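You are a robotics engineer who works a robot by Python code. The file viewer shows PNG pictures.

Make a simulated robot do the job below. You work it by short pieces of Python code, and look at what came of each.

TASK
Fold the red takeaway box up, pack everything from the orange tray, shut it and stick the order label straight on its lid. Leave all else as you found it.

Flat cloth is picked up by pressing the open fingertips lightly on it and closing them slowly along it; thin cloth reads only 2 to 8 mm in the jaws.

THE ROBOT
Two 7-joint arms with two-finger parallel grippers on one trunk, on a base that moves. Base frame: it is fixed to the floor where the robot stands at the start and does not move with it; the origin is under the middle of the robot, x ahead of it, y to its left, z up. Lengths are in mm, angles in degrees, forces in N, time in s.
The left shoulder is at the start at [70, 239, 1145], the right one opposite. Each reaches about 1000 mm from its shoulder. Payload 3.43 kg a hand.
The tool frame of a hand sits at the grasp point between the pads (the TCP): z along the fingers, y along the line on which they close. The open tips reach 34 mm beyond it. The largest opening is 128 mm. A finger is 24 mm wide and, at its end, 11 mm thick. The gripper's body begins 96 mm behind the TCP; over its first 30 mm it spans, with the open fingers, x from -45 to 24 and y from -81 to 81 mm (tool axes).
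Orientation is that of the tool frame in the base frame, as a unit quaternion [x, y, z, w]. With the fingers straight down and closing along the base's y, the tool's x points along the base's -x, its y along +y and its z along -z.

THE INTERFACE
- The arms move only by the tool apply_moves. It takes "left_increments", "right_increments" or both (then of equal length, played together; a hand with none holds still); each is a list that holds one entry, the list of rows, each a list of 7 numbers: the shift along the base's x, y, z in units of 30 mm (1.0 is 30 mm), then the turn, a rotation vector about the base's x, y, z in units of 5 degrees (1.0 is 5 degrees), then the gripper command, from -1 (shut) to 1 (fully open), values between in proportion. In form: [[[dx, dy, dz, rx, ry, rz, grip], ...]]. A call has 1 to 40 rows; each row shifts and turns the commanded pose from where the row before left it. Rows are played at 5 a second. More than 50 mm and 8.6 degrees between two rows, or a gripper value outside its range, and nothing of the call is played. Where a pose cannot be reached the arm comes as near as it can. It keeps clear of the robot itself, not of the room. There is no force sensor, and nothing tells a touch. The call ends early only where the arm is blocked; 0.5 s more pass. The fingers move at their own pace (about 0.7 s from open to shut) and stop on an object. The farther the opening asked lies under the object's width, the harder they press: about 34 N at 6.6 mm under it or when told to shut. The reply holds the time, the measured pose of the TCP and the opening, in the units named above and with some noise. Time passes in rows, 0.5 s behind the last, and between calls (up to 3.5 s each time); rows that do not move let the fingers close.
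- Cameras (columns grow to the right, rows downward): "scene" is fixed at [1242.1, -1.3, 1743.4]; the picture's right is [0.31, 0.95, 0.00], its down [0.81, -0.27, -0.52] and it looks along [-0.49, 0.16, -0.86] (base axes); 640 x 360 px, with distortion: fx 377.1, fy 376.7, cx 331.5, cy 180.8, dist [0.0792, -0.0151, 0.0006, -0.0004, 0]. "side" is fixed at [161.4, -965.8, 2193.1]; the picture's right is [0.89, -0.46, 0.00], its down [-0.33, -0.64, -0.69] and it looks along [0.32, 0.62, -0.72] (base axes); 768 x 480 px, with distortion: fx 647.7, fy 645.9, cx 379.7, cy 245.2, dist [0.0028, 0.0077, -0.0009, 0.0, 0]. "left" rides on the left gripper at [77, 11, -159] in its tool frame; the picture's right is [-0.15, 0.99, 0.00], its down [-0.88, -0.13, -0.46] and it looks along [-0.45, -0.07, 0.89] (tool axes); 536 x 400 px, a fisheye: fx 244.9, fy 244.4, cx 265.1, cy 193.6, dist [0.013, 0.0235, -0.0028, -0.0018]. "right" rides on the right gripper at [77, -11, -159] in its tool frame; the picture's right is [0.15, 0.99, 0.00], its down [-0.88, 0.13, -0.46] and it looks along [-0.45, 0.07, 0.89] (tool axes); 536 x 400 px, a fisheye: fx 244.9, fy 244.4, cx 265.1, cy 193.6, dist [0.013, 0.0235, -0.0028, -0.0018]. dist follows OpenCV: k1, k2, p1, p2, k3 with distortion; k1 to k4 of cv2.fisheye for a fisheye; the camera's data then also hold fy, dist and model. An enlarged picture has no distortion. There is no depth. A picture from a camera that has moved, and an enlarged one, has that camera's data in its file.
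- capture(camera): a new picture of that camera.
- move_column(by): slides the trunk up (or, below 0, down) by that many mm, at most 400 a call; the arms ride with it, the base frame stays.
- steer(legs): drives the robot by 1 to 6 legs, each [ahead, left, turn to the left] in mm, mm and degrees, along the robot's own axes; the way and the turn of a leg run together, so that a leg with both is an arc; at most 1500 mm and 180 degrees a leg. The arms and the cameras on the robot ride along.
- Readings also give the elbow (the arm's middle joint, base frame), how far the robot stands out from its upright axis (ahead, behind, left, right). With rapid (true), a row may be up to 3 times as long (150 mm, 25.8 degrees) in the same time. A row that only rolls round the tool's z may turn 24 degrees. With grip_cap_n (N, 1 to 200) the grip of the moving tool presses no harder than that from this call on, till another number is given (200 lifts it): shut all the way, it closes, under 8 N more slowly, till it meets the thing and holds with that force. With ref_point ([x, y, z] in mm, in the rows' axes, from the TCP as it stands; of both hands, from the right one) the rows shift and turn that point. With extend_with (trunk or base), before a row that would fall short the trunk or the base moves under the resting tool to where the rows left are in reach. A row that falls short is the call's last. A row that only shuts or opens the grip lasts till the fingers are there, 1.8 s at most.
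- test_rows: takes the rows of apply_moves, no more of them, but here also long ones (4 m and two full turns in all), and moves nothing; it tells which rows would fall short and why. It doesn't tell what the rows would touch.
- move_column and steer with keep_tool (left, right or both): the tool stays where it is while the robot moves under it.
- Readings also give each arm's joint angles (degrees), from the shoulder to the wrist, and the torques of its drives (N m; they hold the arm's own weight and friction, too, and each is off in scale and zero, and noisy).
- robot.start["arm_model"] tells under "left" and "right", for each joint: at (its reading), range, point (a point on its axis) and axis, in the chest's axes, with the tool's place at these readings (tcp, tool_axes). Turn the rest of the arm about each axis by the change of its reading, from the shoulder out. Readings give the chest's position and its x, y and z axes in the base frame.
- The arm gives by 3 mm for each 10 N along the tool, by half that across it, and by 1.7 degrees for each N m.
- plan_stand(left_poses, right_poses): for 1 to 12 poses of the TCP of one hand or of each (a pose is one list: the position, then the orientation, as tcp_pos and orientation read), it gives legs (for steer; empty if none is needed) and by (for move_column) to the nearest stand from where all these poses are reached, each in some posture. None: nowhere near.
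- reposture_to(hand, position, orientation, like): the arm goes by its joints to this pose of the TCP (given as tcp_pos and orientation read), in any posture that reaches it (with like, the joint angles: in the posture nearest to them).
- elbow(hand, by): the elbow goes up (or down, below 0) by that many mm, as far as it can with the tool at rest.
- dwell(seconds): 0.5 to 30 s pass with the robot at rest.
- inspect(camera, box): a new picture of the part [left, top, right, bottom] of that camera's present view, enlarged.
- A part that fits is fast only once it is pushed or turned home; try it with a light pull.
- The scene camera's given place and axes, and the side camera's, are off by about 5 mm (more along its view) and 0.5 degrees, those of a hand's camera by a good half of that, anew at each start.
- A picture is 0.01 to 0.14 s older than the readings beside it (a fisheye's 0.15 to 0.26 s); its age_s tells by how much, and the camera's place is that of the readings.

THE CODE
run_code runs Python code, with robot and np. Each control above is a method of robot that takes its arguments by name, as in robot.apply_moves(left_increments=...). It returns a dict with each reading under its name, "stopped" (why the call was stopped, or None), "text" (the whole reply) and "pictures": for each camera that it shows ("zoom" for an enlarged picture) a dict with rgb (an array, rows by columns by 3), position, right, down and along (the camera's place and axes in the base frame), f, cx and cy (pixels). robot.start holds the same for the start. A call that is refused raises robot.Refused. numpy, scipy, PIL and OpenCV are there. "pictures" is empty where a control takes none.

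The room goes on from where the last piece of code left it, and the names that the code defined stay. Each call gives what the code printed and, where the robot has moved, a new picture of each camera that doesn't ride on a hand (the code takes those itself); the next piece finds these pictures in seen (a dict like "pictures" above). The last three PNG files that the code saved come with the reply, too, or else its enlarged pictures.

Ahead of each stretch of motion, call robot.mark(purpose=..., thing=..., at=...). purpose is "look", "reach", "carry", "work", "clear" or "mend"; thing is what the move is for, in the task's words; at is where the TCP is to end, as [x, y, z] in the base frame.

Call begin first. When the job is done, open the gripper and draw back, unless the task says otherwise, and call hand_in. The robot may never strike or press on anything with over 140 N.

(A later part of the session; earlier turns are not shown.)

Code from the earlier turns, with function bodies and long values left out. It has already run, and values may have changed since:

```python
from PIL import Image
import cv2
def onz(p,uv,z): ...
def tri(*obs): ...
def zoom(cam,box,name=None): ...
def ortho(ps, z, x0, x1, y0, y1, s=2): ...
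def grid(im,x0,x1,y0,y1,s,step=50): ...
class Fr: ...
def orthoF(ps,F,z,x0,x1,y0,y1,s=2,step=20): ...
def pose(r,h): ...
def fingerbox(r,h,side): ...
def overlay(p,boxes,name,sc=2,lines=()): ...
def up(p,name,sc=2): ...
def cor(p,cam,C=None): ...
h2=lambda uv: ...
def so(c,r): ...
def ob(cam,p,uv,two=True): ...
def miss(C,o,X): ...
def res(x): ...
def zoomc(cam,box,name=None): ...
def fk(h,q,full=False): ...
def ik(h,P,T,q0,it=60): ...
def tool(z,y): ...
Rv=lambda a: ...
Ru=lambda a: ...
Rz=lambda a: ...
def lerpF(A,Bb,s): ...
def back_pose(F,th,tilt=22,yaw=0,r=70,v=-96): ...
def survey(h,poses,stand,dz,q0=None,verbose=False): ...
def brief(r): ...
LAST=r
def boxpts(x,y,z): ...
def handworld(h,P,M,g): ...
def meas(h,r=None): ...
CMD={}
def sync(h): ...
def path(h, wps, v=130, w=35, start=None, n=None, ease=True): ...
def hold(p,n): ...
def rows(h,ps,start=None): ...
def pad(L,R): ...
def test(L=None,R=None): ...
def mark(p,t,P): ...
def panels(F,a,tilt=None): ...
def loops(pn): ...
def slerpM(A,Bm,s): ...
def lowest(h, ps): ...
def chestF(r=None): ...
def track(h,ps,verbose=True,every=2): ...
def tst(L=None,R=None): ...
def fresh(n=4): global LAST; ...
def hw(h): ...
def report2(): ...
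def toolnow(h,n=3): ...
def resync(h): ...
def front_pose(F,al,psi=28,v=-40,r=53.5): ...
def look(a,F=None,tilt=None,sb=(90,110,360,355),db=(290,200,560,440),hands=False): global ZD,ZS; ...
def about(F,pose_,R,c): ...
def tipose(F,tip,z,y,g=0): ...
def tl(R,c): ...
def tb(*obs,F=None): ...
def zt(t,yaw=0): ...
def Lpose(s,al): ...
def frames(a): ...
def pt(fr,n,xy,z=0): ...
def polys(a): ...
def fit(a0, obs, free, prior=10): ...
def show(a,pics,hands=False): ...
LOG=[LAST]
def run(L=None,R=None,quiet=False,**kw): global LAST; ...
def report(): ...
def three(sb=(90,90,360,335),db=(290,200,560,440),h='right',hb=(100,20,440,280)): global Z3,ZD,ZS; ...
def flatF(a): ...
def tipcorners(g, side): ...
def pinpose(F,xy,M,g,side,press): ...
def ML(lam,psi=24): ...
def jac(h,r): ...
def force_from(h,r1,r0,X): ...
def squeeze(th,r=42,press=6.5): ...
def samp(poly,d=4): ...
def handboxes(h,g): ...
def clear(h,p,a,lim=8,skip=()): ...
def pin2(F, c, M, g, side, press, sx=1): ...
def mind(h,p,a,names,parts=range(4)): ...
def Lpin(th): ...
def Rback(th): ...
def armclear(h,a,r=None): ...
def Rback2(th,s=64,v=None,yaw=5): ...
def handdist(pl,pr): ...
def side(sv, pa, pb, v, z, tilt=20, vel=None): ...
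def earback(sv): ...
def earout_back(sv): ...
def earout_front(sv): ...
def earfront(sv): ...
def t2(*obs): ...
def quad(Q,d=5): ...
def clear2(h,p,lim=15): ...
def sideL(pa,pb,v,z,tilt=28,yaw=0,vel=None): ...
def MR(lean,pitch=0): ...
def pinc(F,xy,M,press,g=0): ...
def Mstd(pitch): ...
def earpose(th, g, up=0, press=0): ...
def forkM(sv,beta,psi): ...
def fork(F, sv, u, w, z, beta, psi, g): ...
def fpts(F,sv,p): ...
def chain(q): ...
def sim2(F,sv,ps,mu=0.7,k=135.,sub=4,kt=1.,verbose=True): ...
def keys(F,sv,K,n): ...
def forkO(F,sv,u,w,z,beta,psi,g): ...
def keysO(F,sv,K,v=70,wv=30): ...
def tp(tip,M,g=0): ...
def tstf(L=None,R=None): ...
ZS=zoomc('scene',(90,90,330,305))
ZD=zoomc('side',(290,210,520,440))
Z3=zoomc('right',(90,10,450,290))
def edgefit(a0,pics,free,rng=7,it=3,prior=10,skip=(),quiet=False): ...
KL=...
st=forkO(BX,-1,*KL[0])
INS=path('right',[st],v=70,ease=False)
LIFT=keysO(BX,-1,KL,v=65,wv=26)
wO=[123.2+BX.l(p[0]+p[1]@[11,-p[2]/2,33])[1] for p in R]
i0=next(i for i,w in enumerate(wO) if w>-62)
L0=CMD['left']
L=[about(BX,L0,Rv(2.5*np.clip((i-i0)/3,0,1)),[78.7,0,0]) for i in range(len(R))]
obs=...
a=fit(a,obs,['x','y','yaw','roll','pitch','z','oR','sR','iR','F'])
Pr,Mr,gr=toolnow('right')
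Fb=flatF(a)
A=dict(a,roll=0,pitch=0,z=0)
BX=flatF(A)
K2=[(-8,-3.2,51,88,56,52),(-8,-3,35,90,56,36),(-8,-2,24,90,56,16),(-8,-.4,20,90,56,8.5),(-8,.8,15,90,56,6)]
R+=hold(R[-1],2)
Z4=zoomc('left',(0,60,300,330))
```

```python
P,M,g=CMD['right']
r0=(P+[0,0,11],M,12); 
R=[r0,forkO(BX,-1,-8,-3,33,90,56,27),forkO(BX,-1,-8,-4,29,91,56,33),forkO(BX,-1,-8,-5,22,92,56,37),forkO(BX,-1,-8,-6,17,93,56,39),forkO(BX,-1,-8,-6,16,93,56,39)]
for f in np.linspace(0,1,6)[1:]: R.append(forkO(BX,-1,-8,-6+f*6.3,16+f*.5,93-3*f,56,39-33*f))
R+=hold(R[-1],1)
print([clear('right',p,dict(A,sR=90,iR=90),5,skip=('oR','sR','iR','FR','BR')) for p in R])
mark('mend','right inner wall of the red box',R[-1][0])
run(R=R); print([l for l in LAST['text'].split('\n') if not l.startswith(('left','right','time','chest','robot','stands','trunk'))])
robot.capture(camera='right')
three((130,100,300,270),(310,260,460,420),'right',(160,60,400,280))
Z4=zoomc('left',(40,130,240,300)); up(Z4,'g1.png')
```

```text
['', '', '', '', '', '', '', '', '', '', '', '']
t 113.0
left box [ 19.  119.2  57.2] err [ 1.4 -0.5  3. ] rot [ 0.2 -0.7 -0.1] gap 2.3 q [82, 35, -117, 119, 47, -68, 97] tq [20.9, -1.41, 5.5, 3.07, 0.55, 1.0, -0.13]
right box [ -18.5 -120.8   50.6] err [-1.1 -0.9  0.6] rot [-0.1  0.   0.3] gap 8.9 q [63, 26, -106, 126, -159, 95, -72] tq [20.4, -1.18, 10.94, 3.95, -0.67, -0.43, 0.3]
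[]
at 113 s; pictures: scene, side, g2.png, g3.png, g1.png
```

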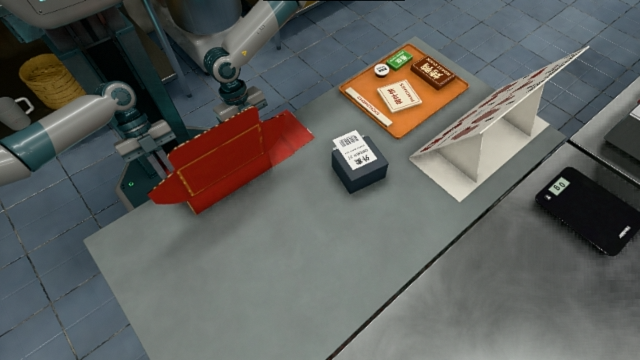

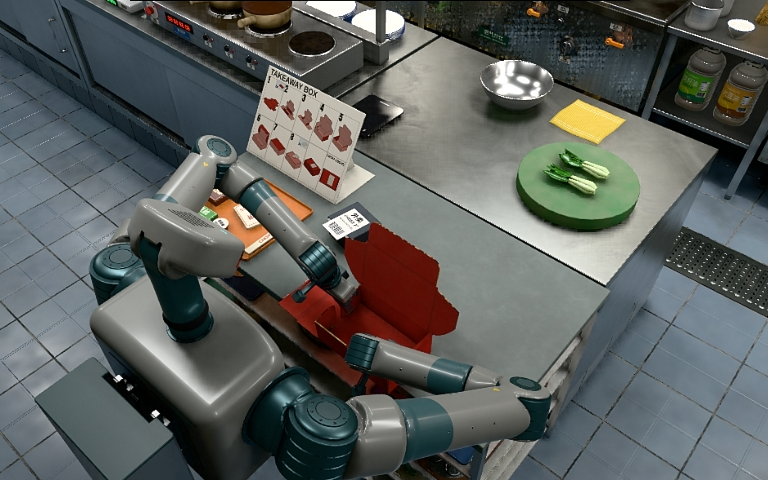

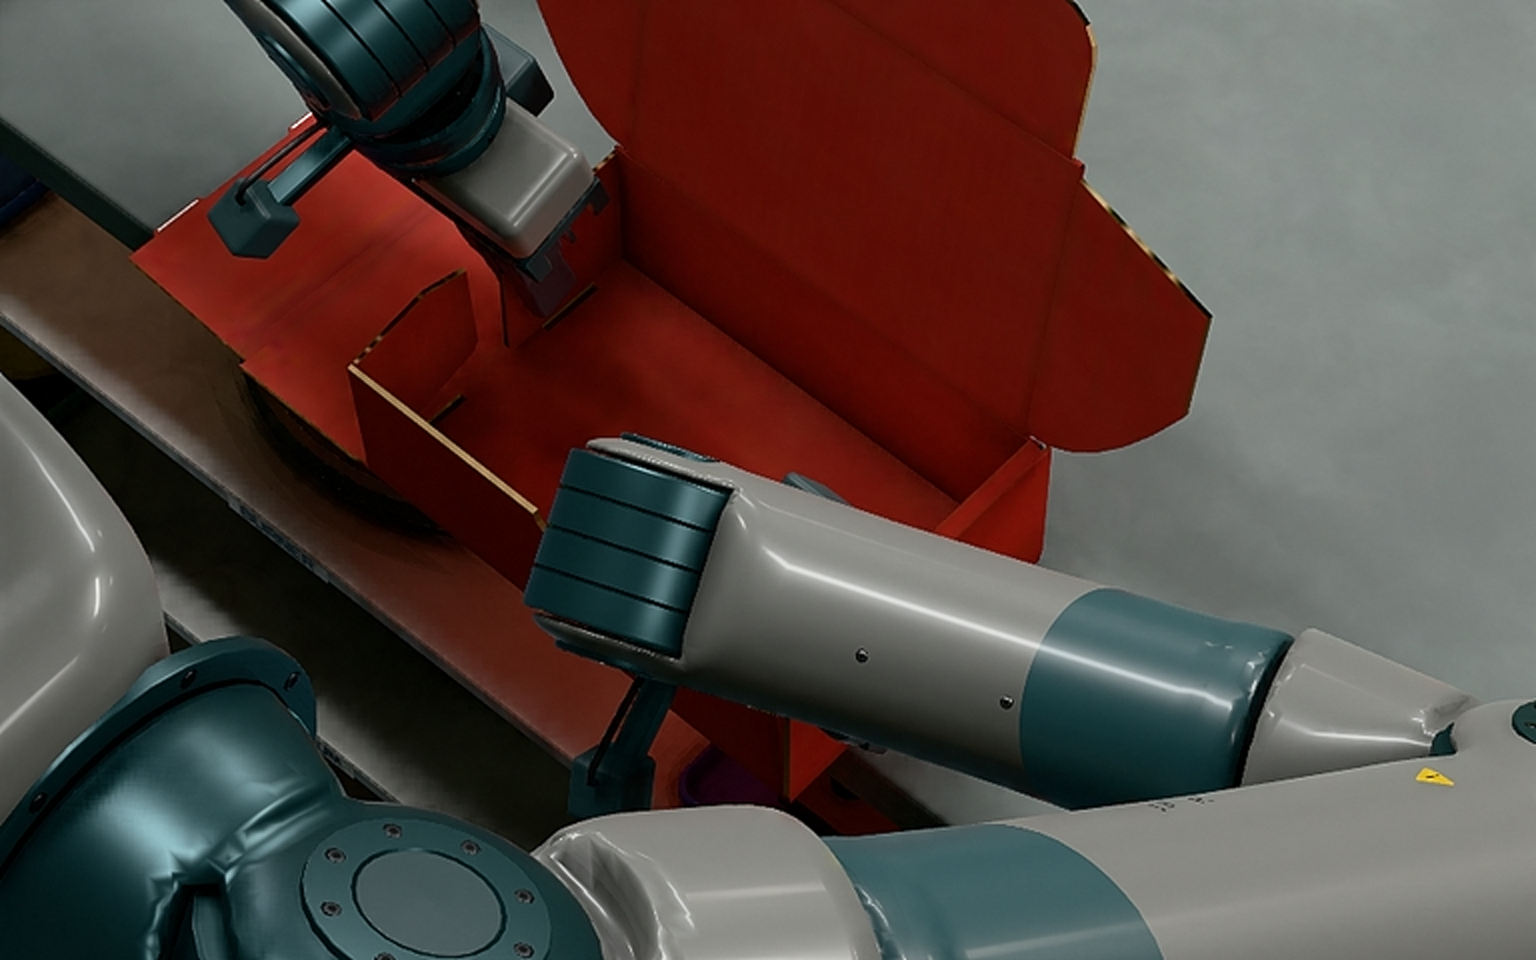

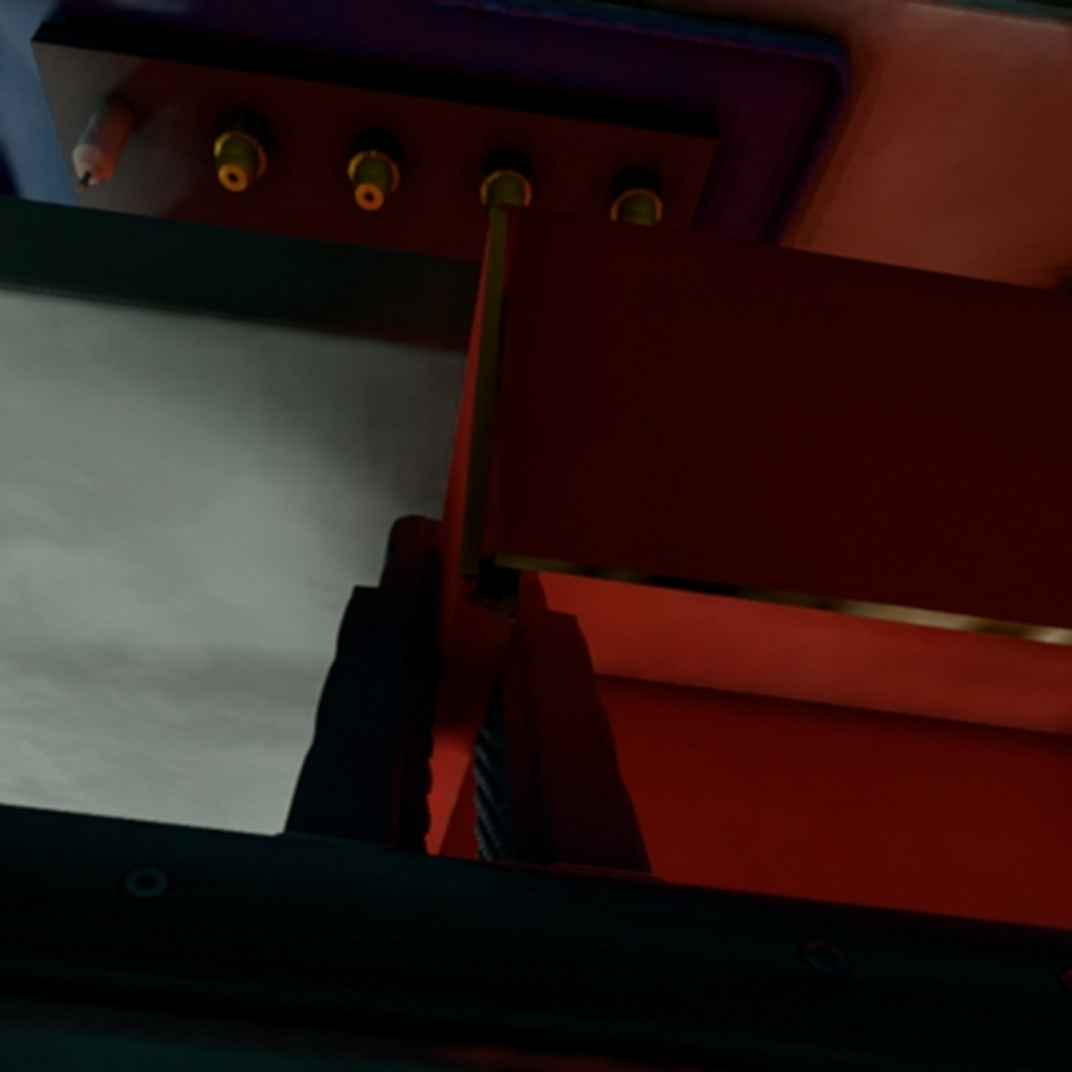

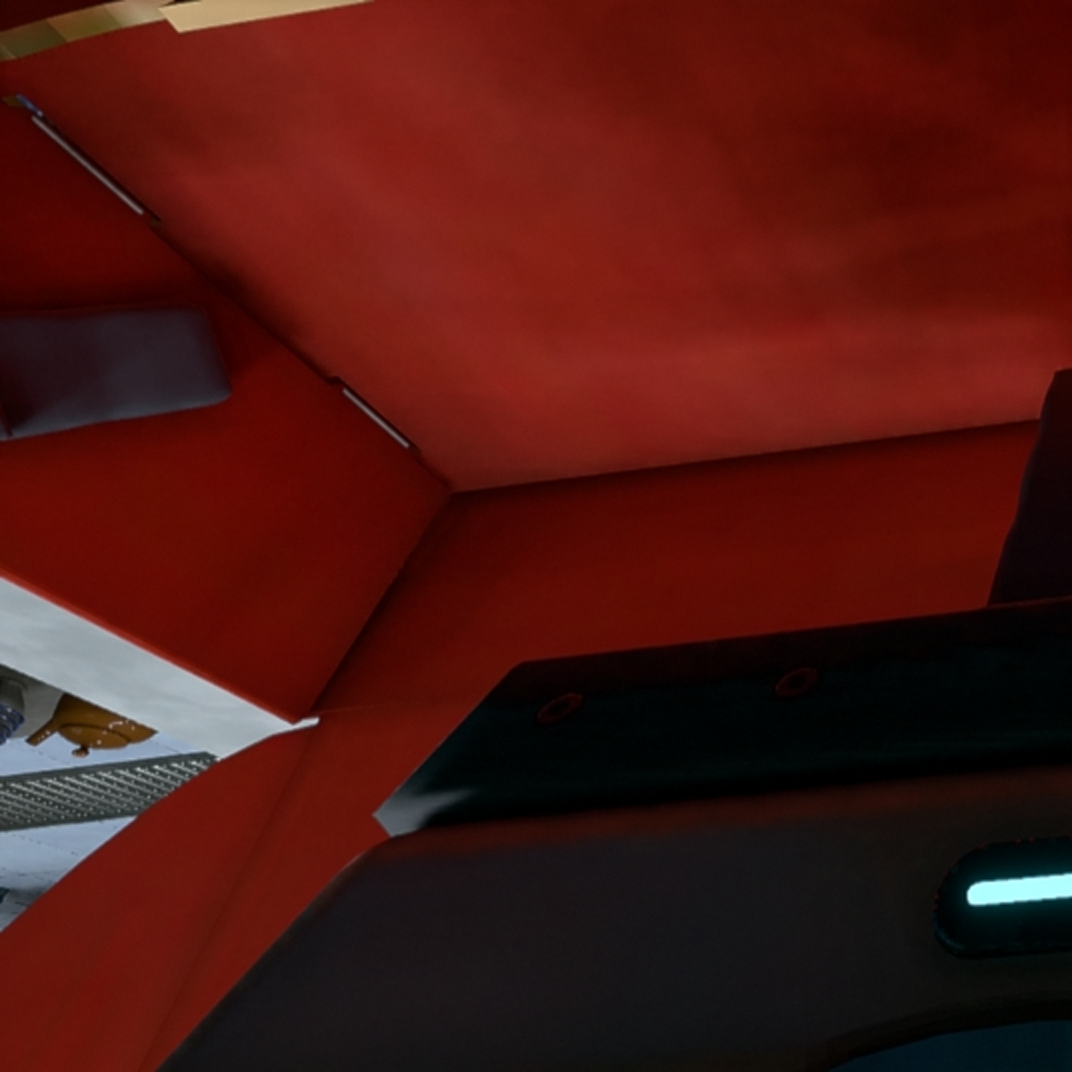

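```python
P,M,g=CMD['right']; d=BX.R@[-.8,-.7,0]
R=path('right',[(P+d+[0,0,-9],M,6)],v=15,ease=False)
mark('work','right inner wall of the red box',R[-1][0])
run(R=R); print(LAST['text'][-420:])
robot.capture(camera='right')
three((130,100,300,270),(310,260,460,420),'right',(200,130,340,260))
Z4=zoomc('left',(40,130,240,300)); up(Z4,'g1.png')
```

```text
t 114.1
left box [ 18.9 119.4  57.2] err [ 1.3 -0.3  3. ] rot [ 0.2 -0.7 -0.1] gap 2.3 q [82, 35, -117, 119, 47, -67, 97] tq [20.34, -1.1, 5.36, 3.39, 0.88, 0.83, -0.07]
right box [ -18.1 -121.1   50.6] err [ 0.  -0.5  9.6] rot [-0.   0.   0.3] gap 9.4 q [63, 26, -106, 126, -159, 94, -72] tq [12.29, 0.8, 1.27, 0.63, 1.35, -0.81, 0.32]
joint torques: [12.29, 0.8, 1.27, 0.63, 1.35, -0.81, 0.32]
right_elbow: [665.1, -546.9, 1127.5]
right joints allow a turn about the tool's z of: [250.0, -140.0]
trunk travel left (down, up): [-799.0, 141.0]
robot x, y, heading: [121.3, -331.2, 22.5]
stands out: [560.0, 299.0, 543.0, 475.0]
chest position: [128.1, -333.4, 1317.5]
chest axes: [[0.9248, 0.3805, -0.002], [-0.3805, 0.9248, -0.0004], [0.0017, 0.0011, 1.0]]
at 114 s; pictures: scene, side, g2.png, g3.png, g1.png
```

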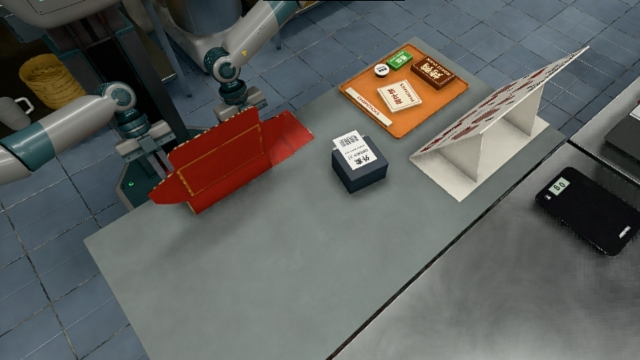

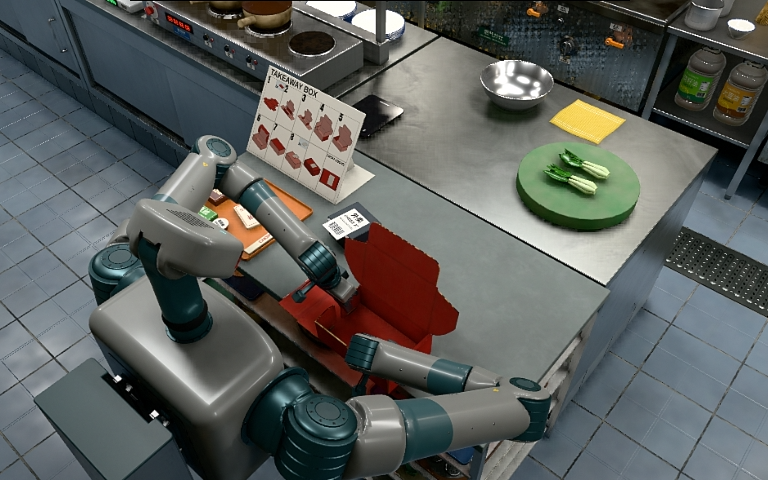

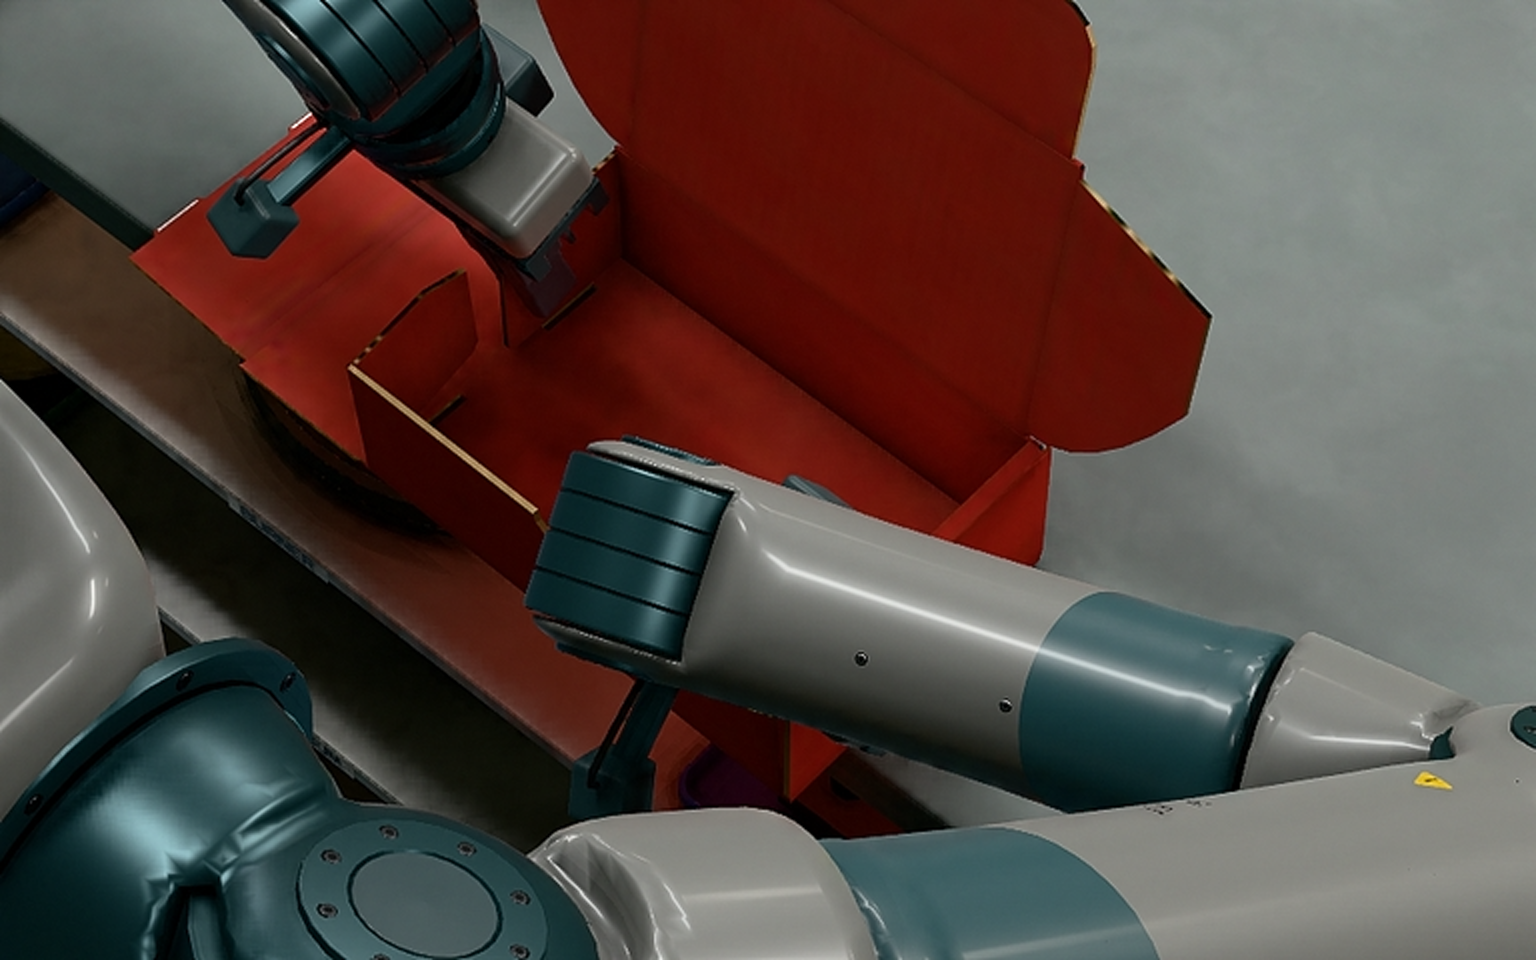

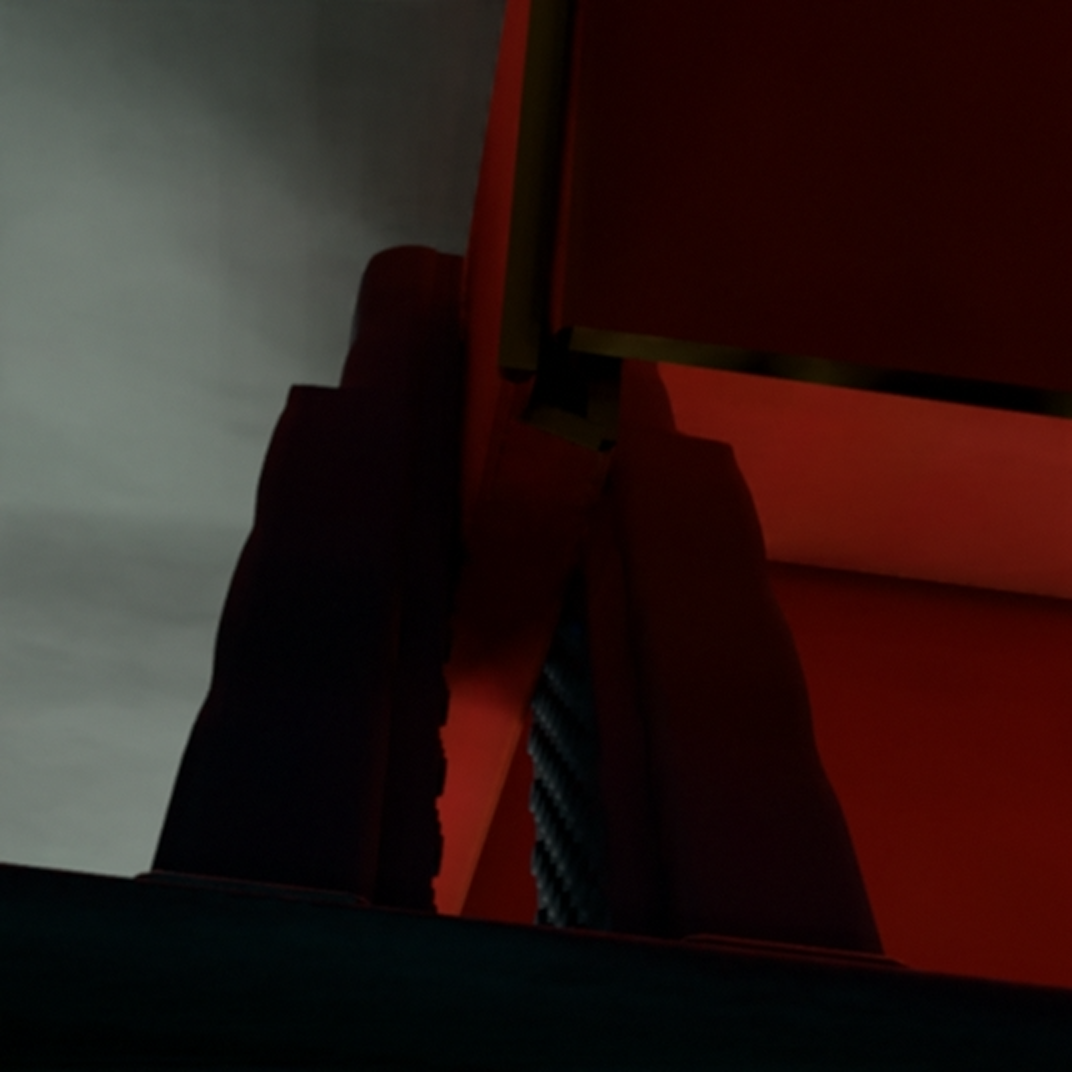

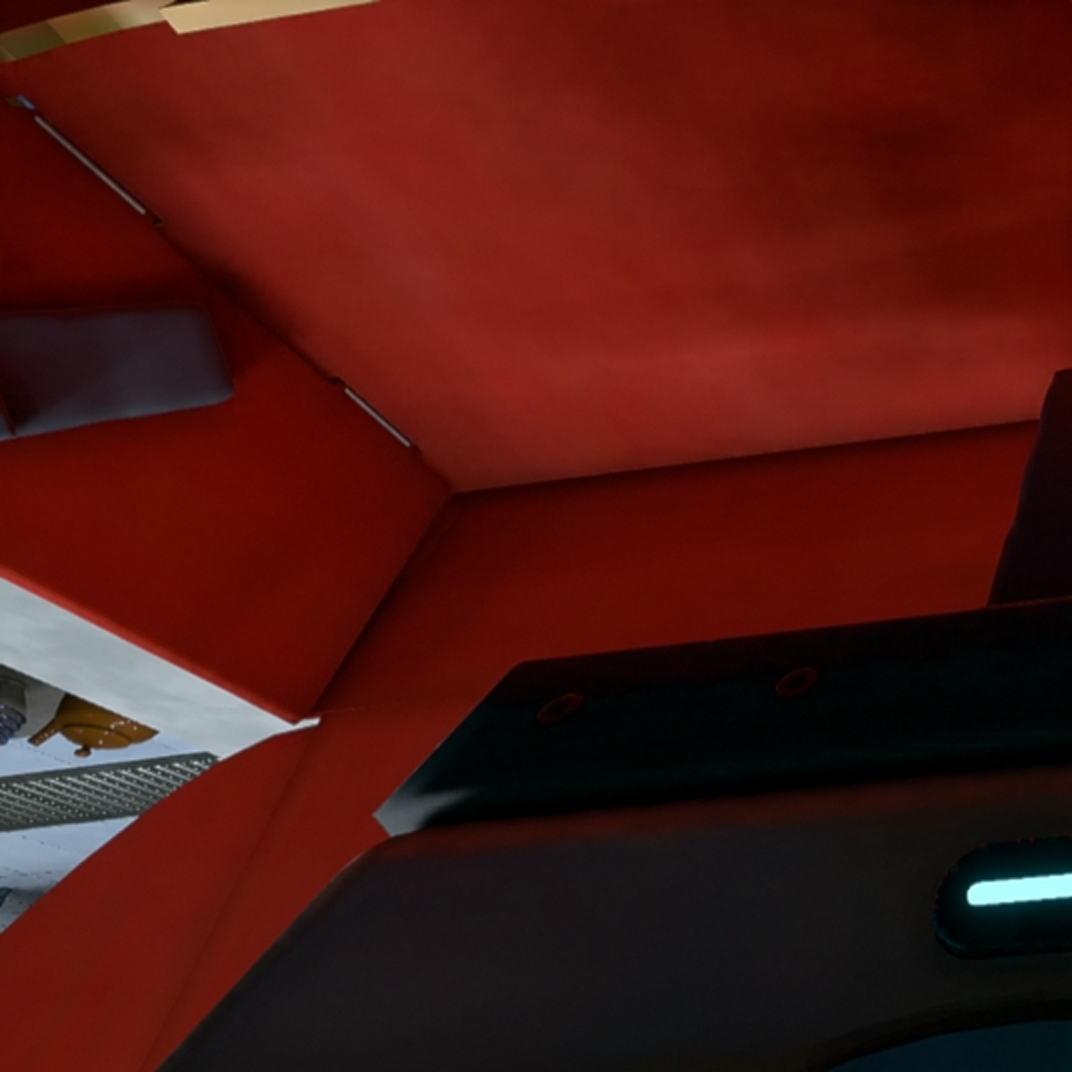

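```python
P,M,g=CMD['right']; d=BX.R@[0,1.0,0]
R=[(P,M,9.2),(P+d*.5,M,12.5),(P+d,M,15)]
mark('work','right inner wall of the red box',R[-1][0])
run(R=R)
robot.capture(camera='right')
three((130,100,300,270),(310,260,460,420),'right',(200,130,340,260))
Z4=zoomc('left',(70,150,170,250)); up(Z4,'g1.png')
```

```text
t 115.6
left box [ 18.9 119.3  57.2] err [ 1.3 -0.4  3. ] rot [ 0.1 -0.7 -0.1] gap 2.3 q [82, 35, -117, 119, 47, -68, 97] tq [20.77, -0.25, 5.59, 2.96, 0.45, 0.76, -0.06]
right box [ -18.5 -119.9   41.6] err [-0.3 -0.3  0.6] rot [ 0.2 -0.  -0.2] gap 15.3 q [62, 26, -106, 125, -160, 94, -71] tq [20.14, 0.91, 9.15, 5.05, -0.53, 0.34, 0.11]
at 116 s; pictures: scene, side, g2.png, g3.png, g1.png
```

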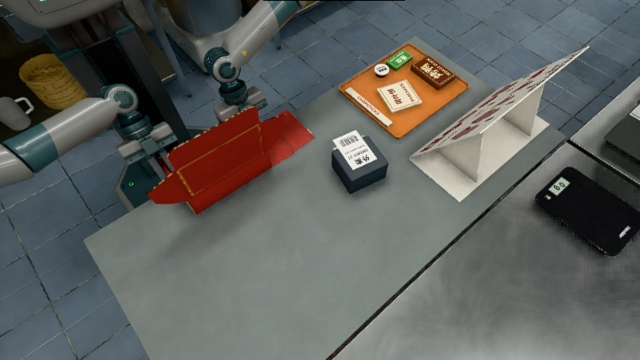

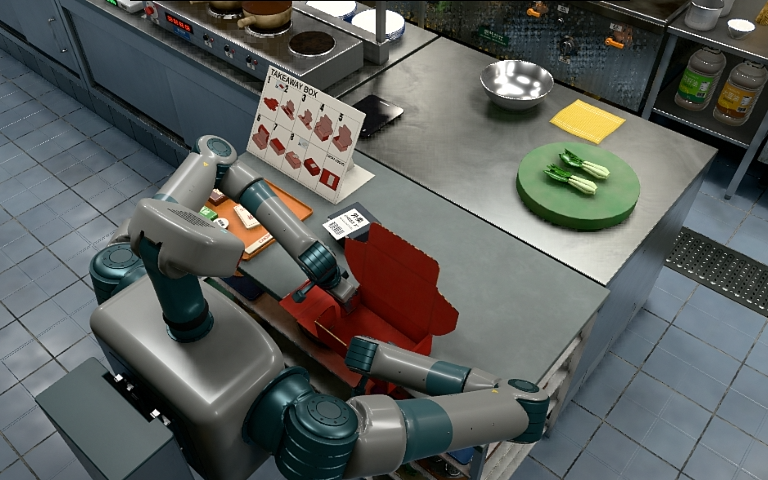

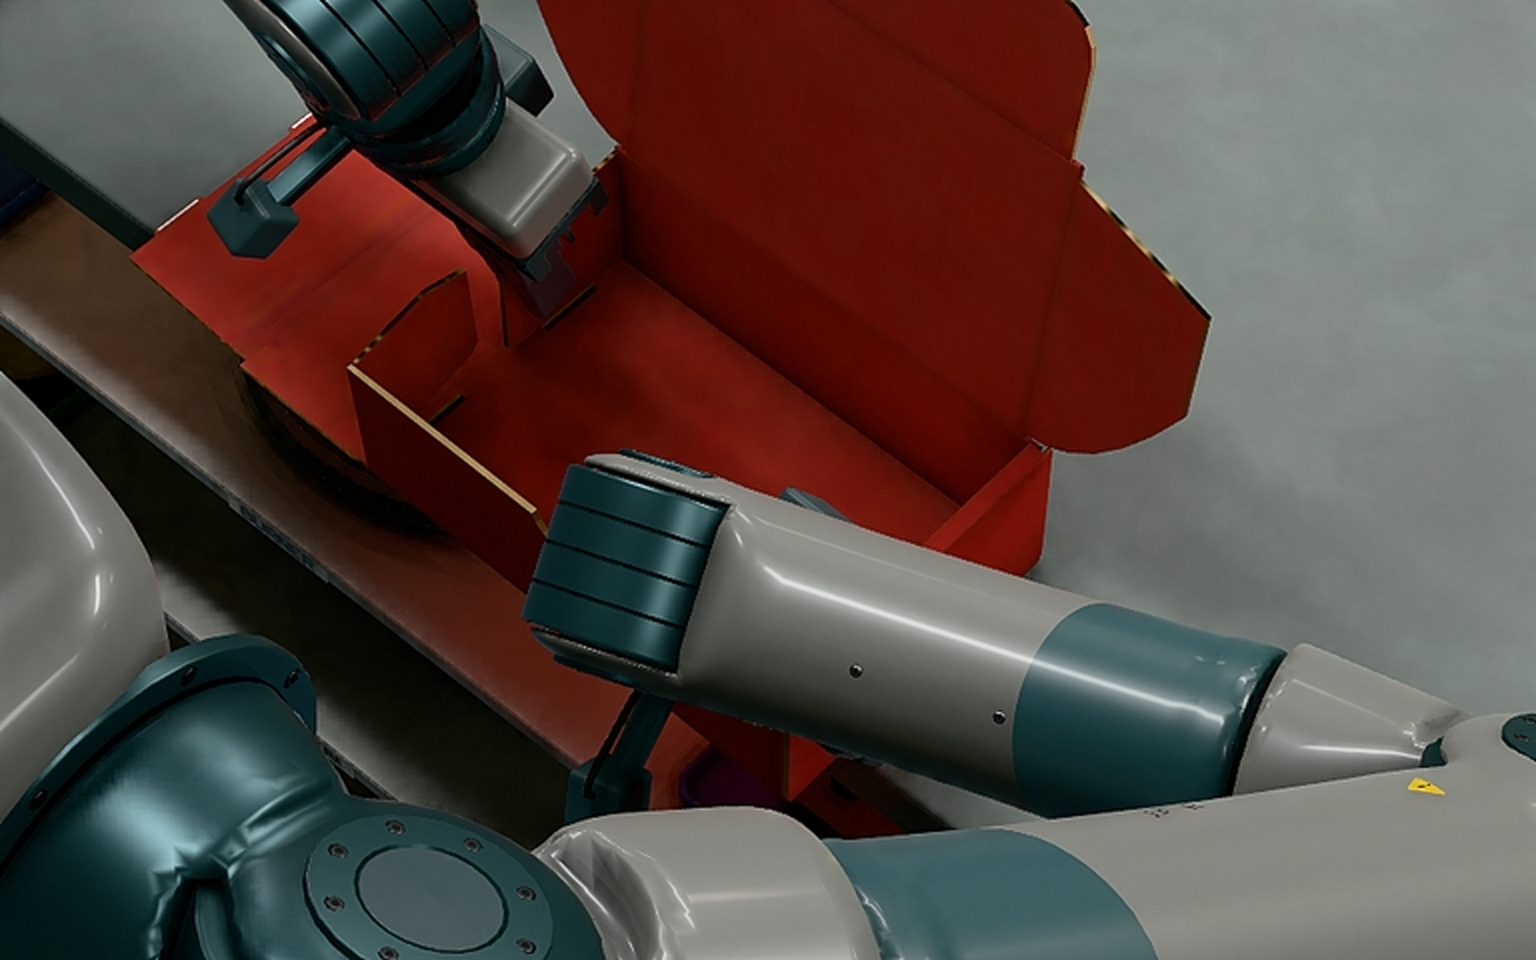

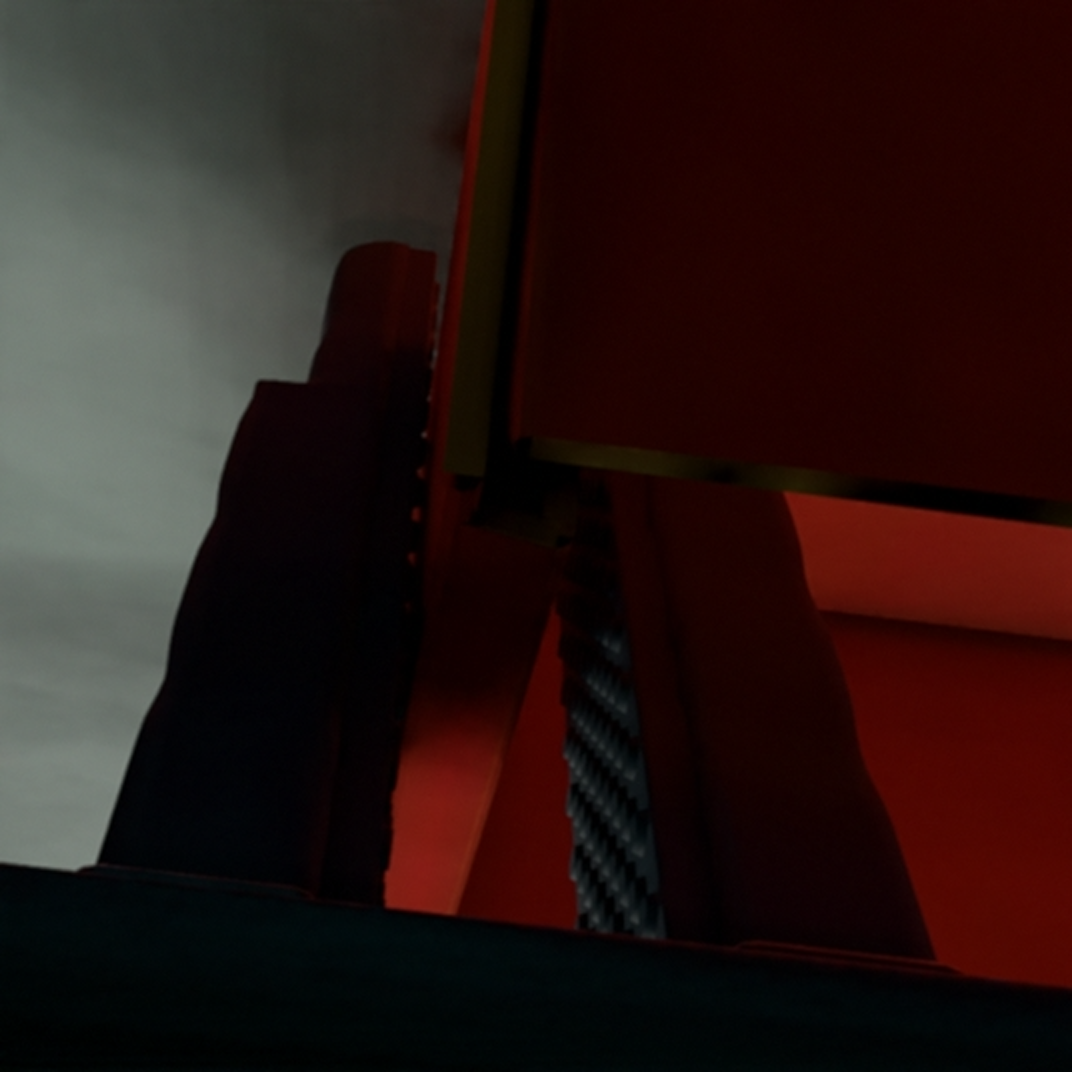

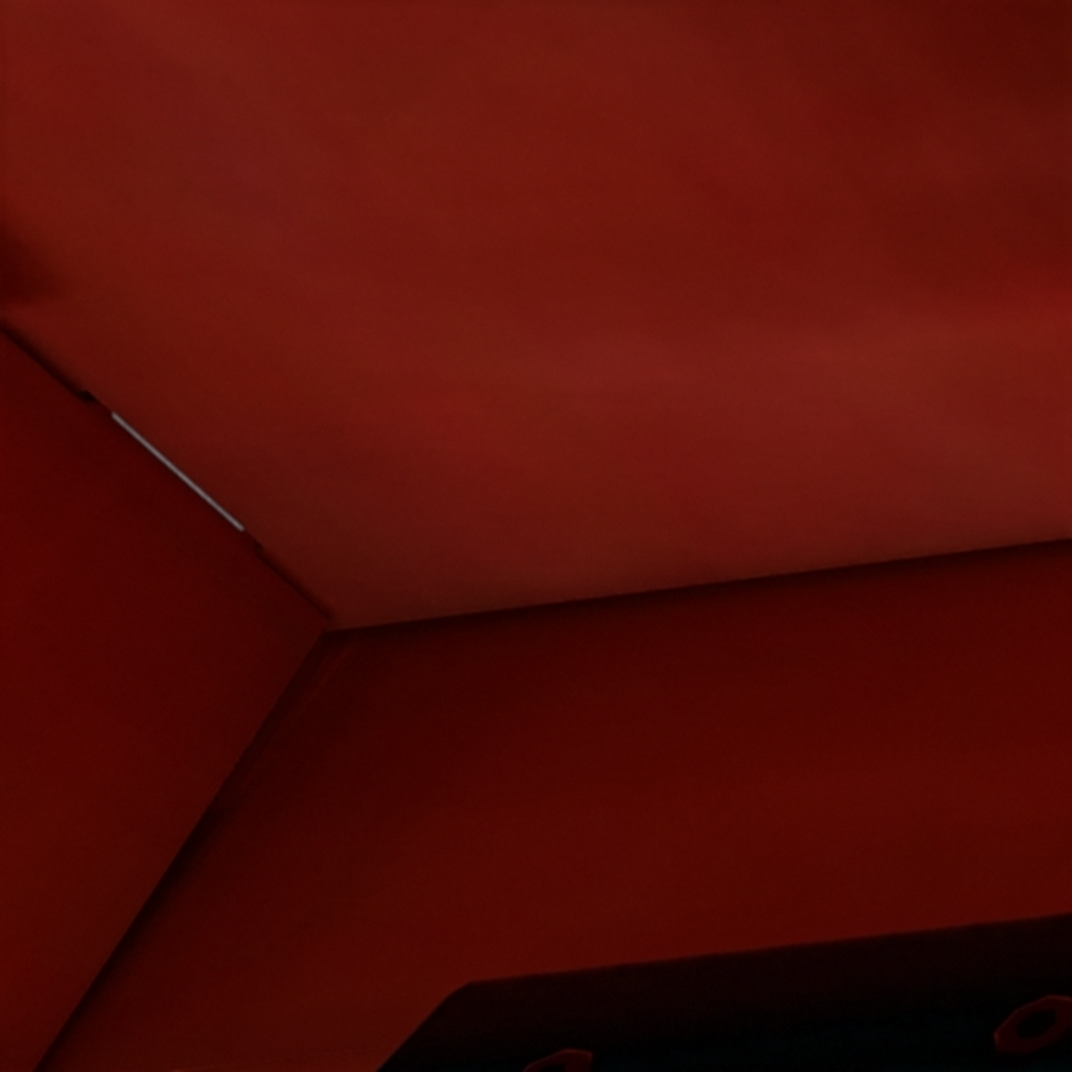

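```python
Z4=zoomc('left',(36,140,116,220)); Image.fromarray(np.clip(cv2.resize(Z4['rgb'],None,fx=2,fy=2,interpolation=cv2.INTER_CUBIC)*1.6,0,255).astype(np.uint8)).save('g3.png')
Z5=zoomc('left',(120,40,420,300))
a=dict(A,oR=89,sR=85,iR=95,F=87)
a=edgefit(a,[ZS,ZD,Z5],['x','y','yaw','B','lid','oL','lidL','lidR','tuck'],rng=10,skip=('F','FR','iR','sR','FL'))
ln=loops(polys(a)); overlay(ZD,[],'g1.png',lines=ln); overlay(Z5,[],'g2.png',lines=[l for l in ln if ((l-Z5['position'])@np.array(Z5['along'])>20).all()])
```

```text
{'x': 506.0, 'y': -314.0, 'yaw': -1.9, 'B': 91.0, 'lid': -9.1, 'oL': 1.2, 'lidL': 3.2, 'lidR': -0.1, 'tuck': -1.5} n 426 median miss 0.52
at 116 s; pictures: g3.png, g1.png, g2.png
```

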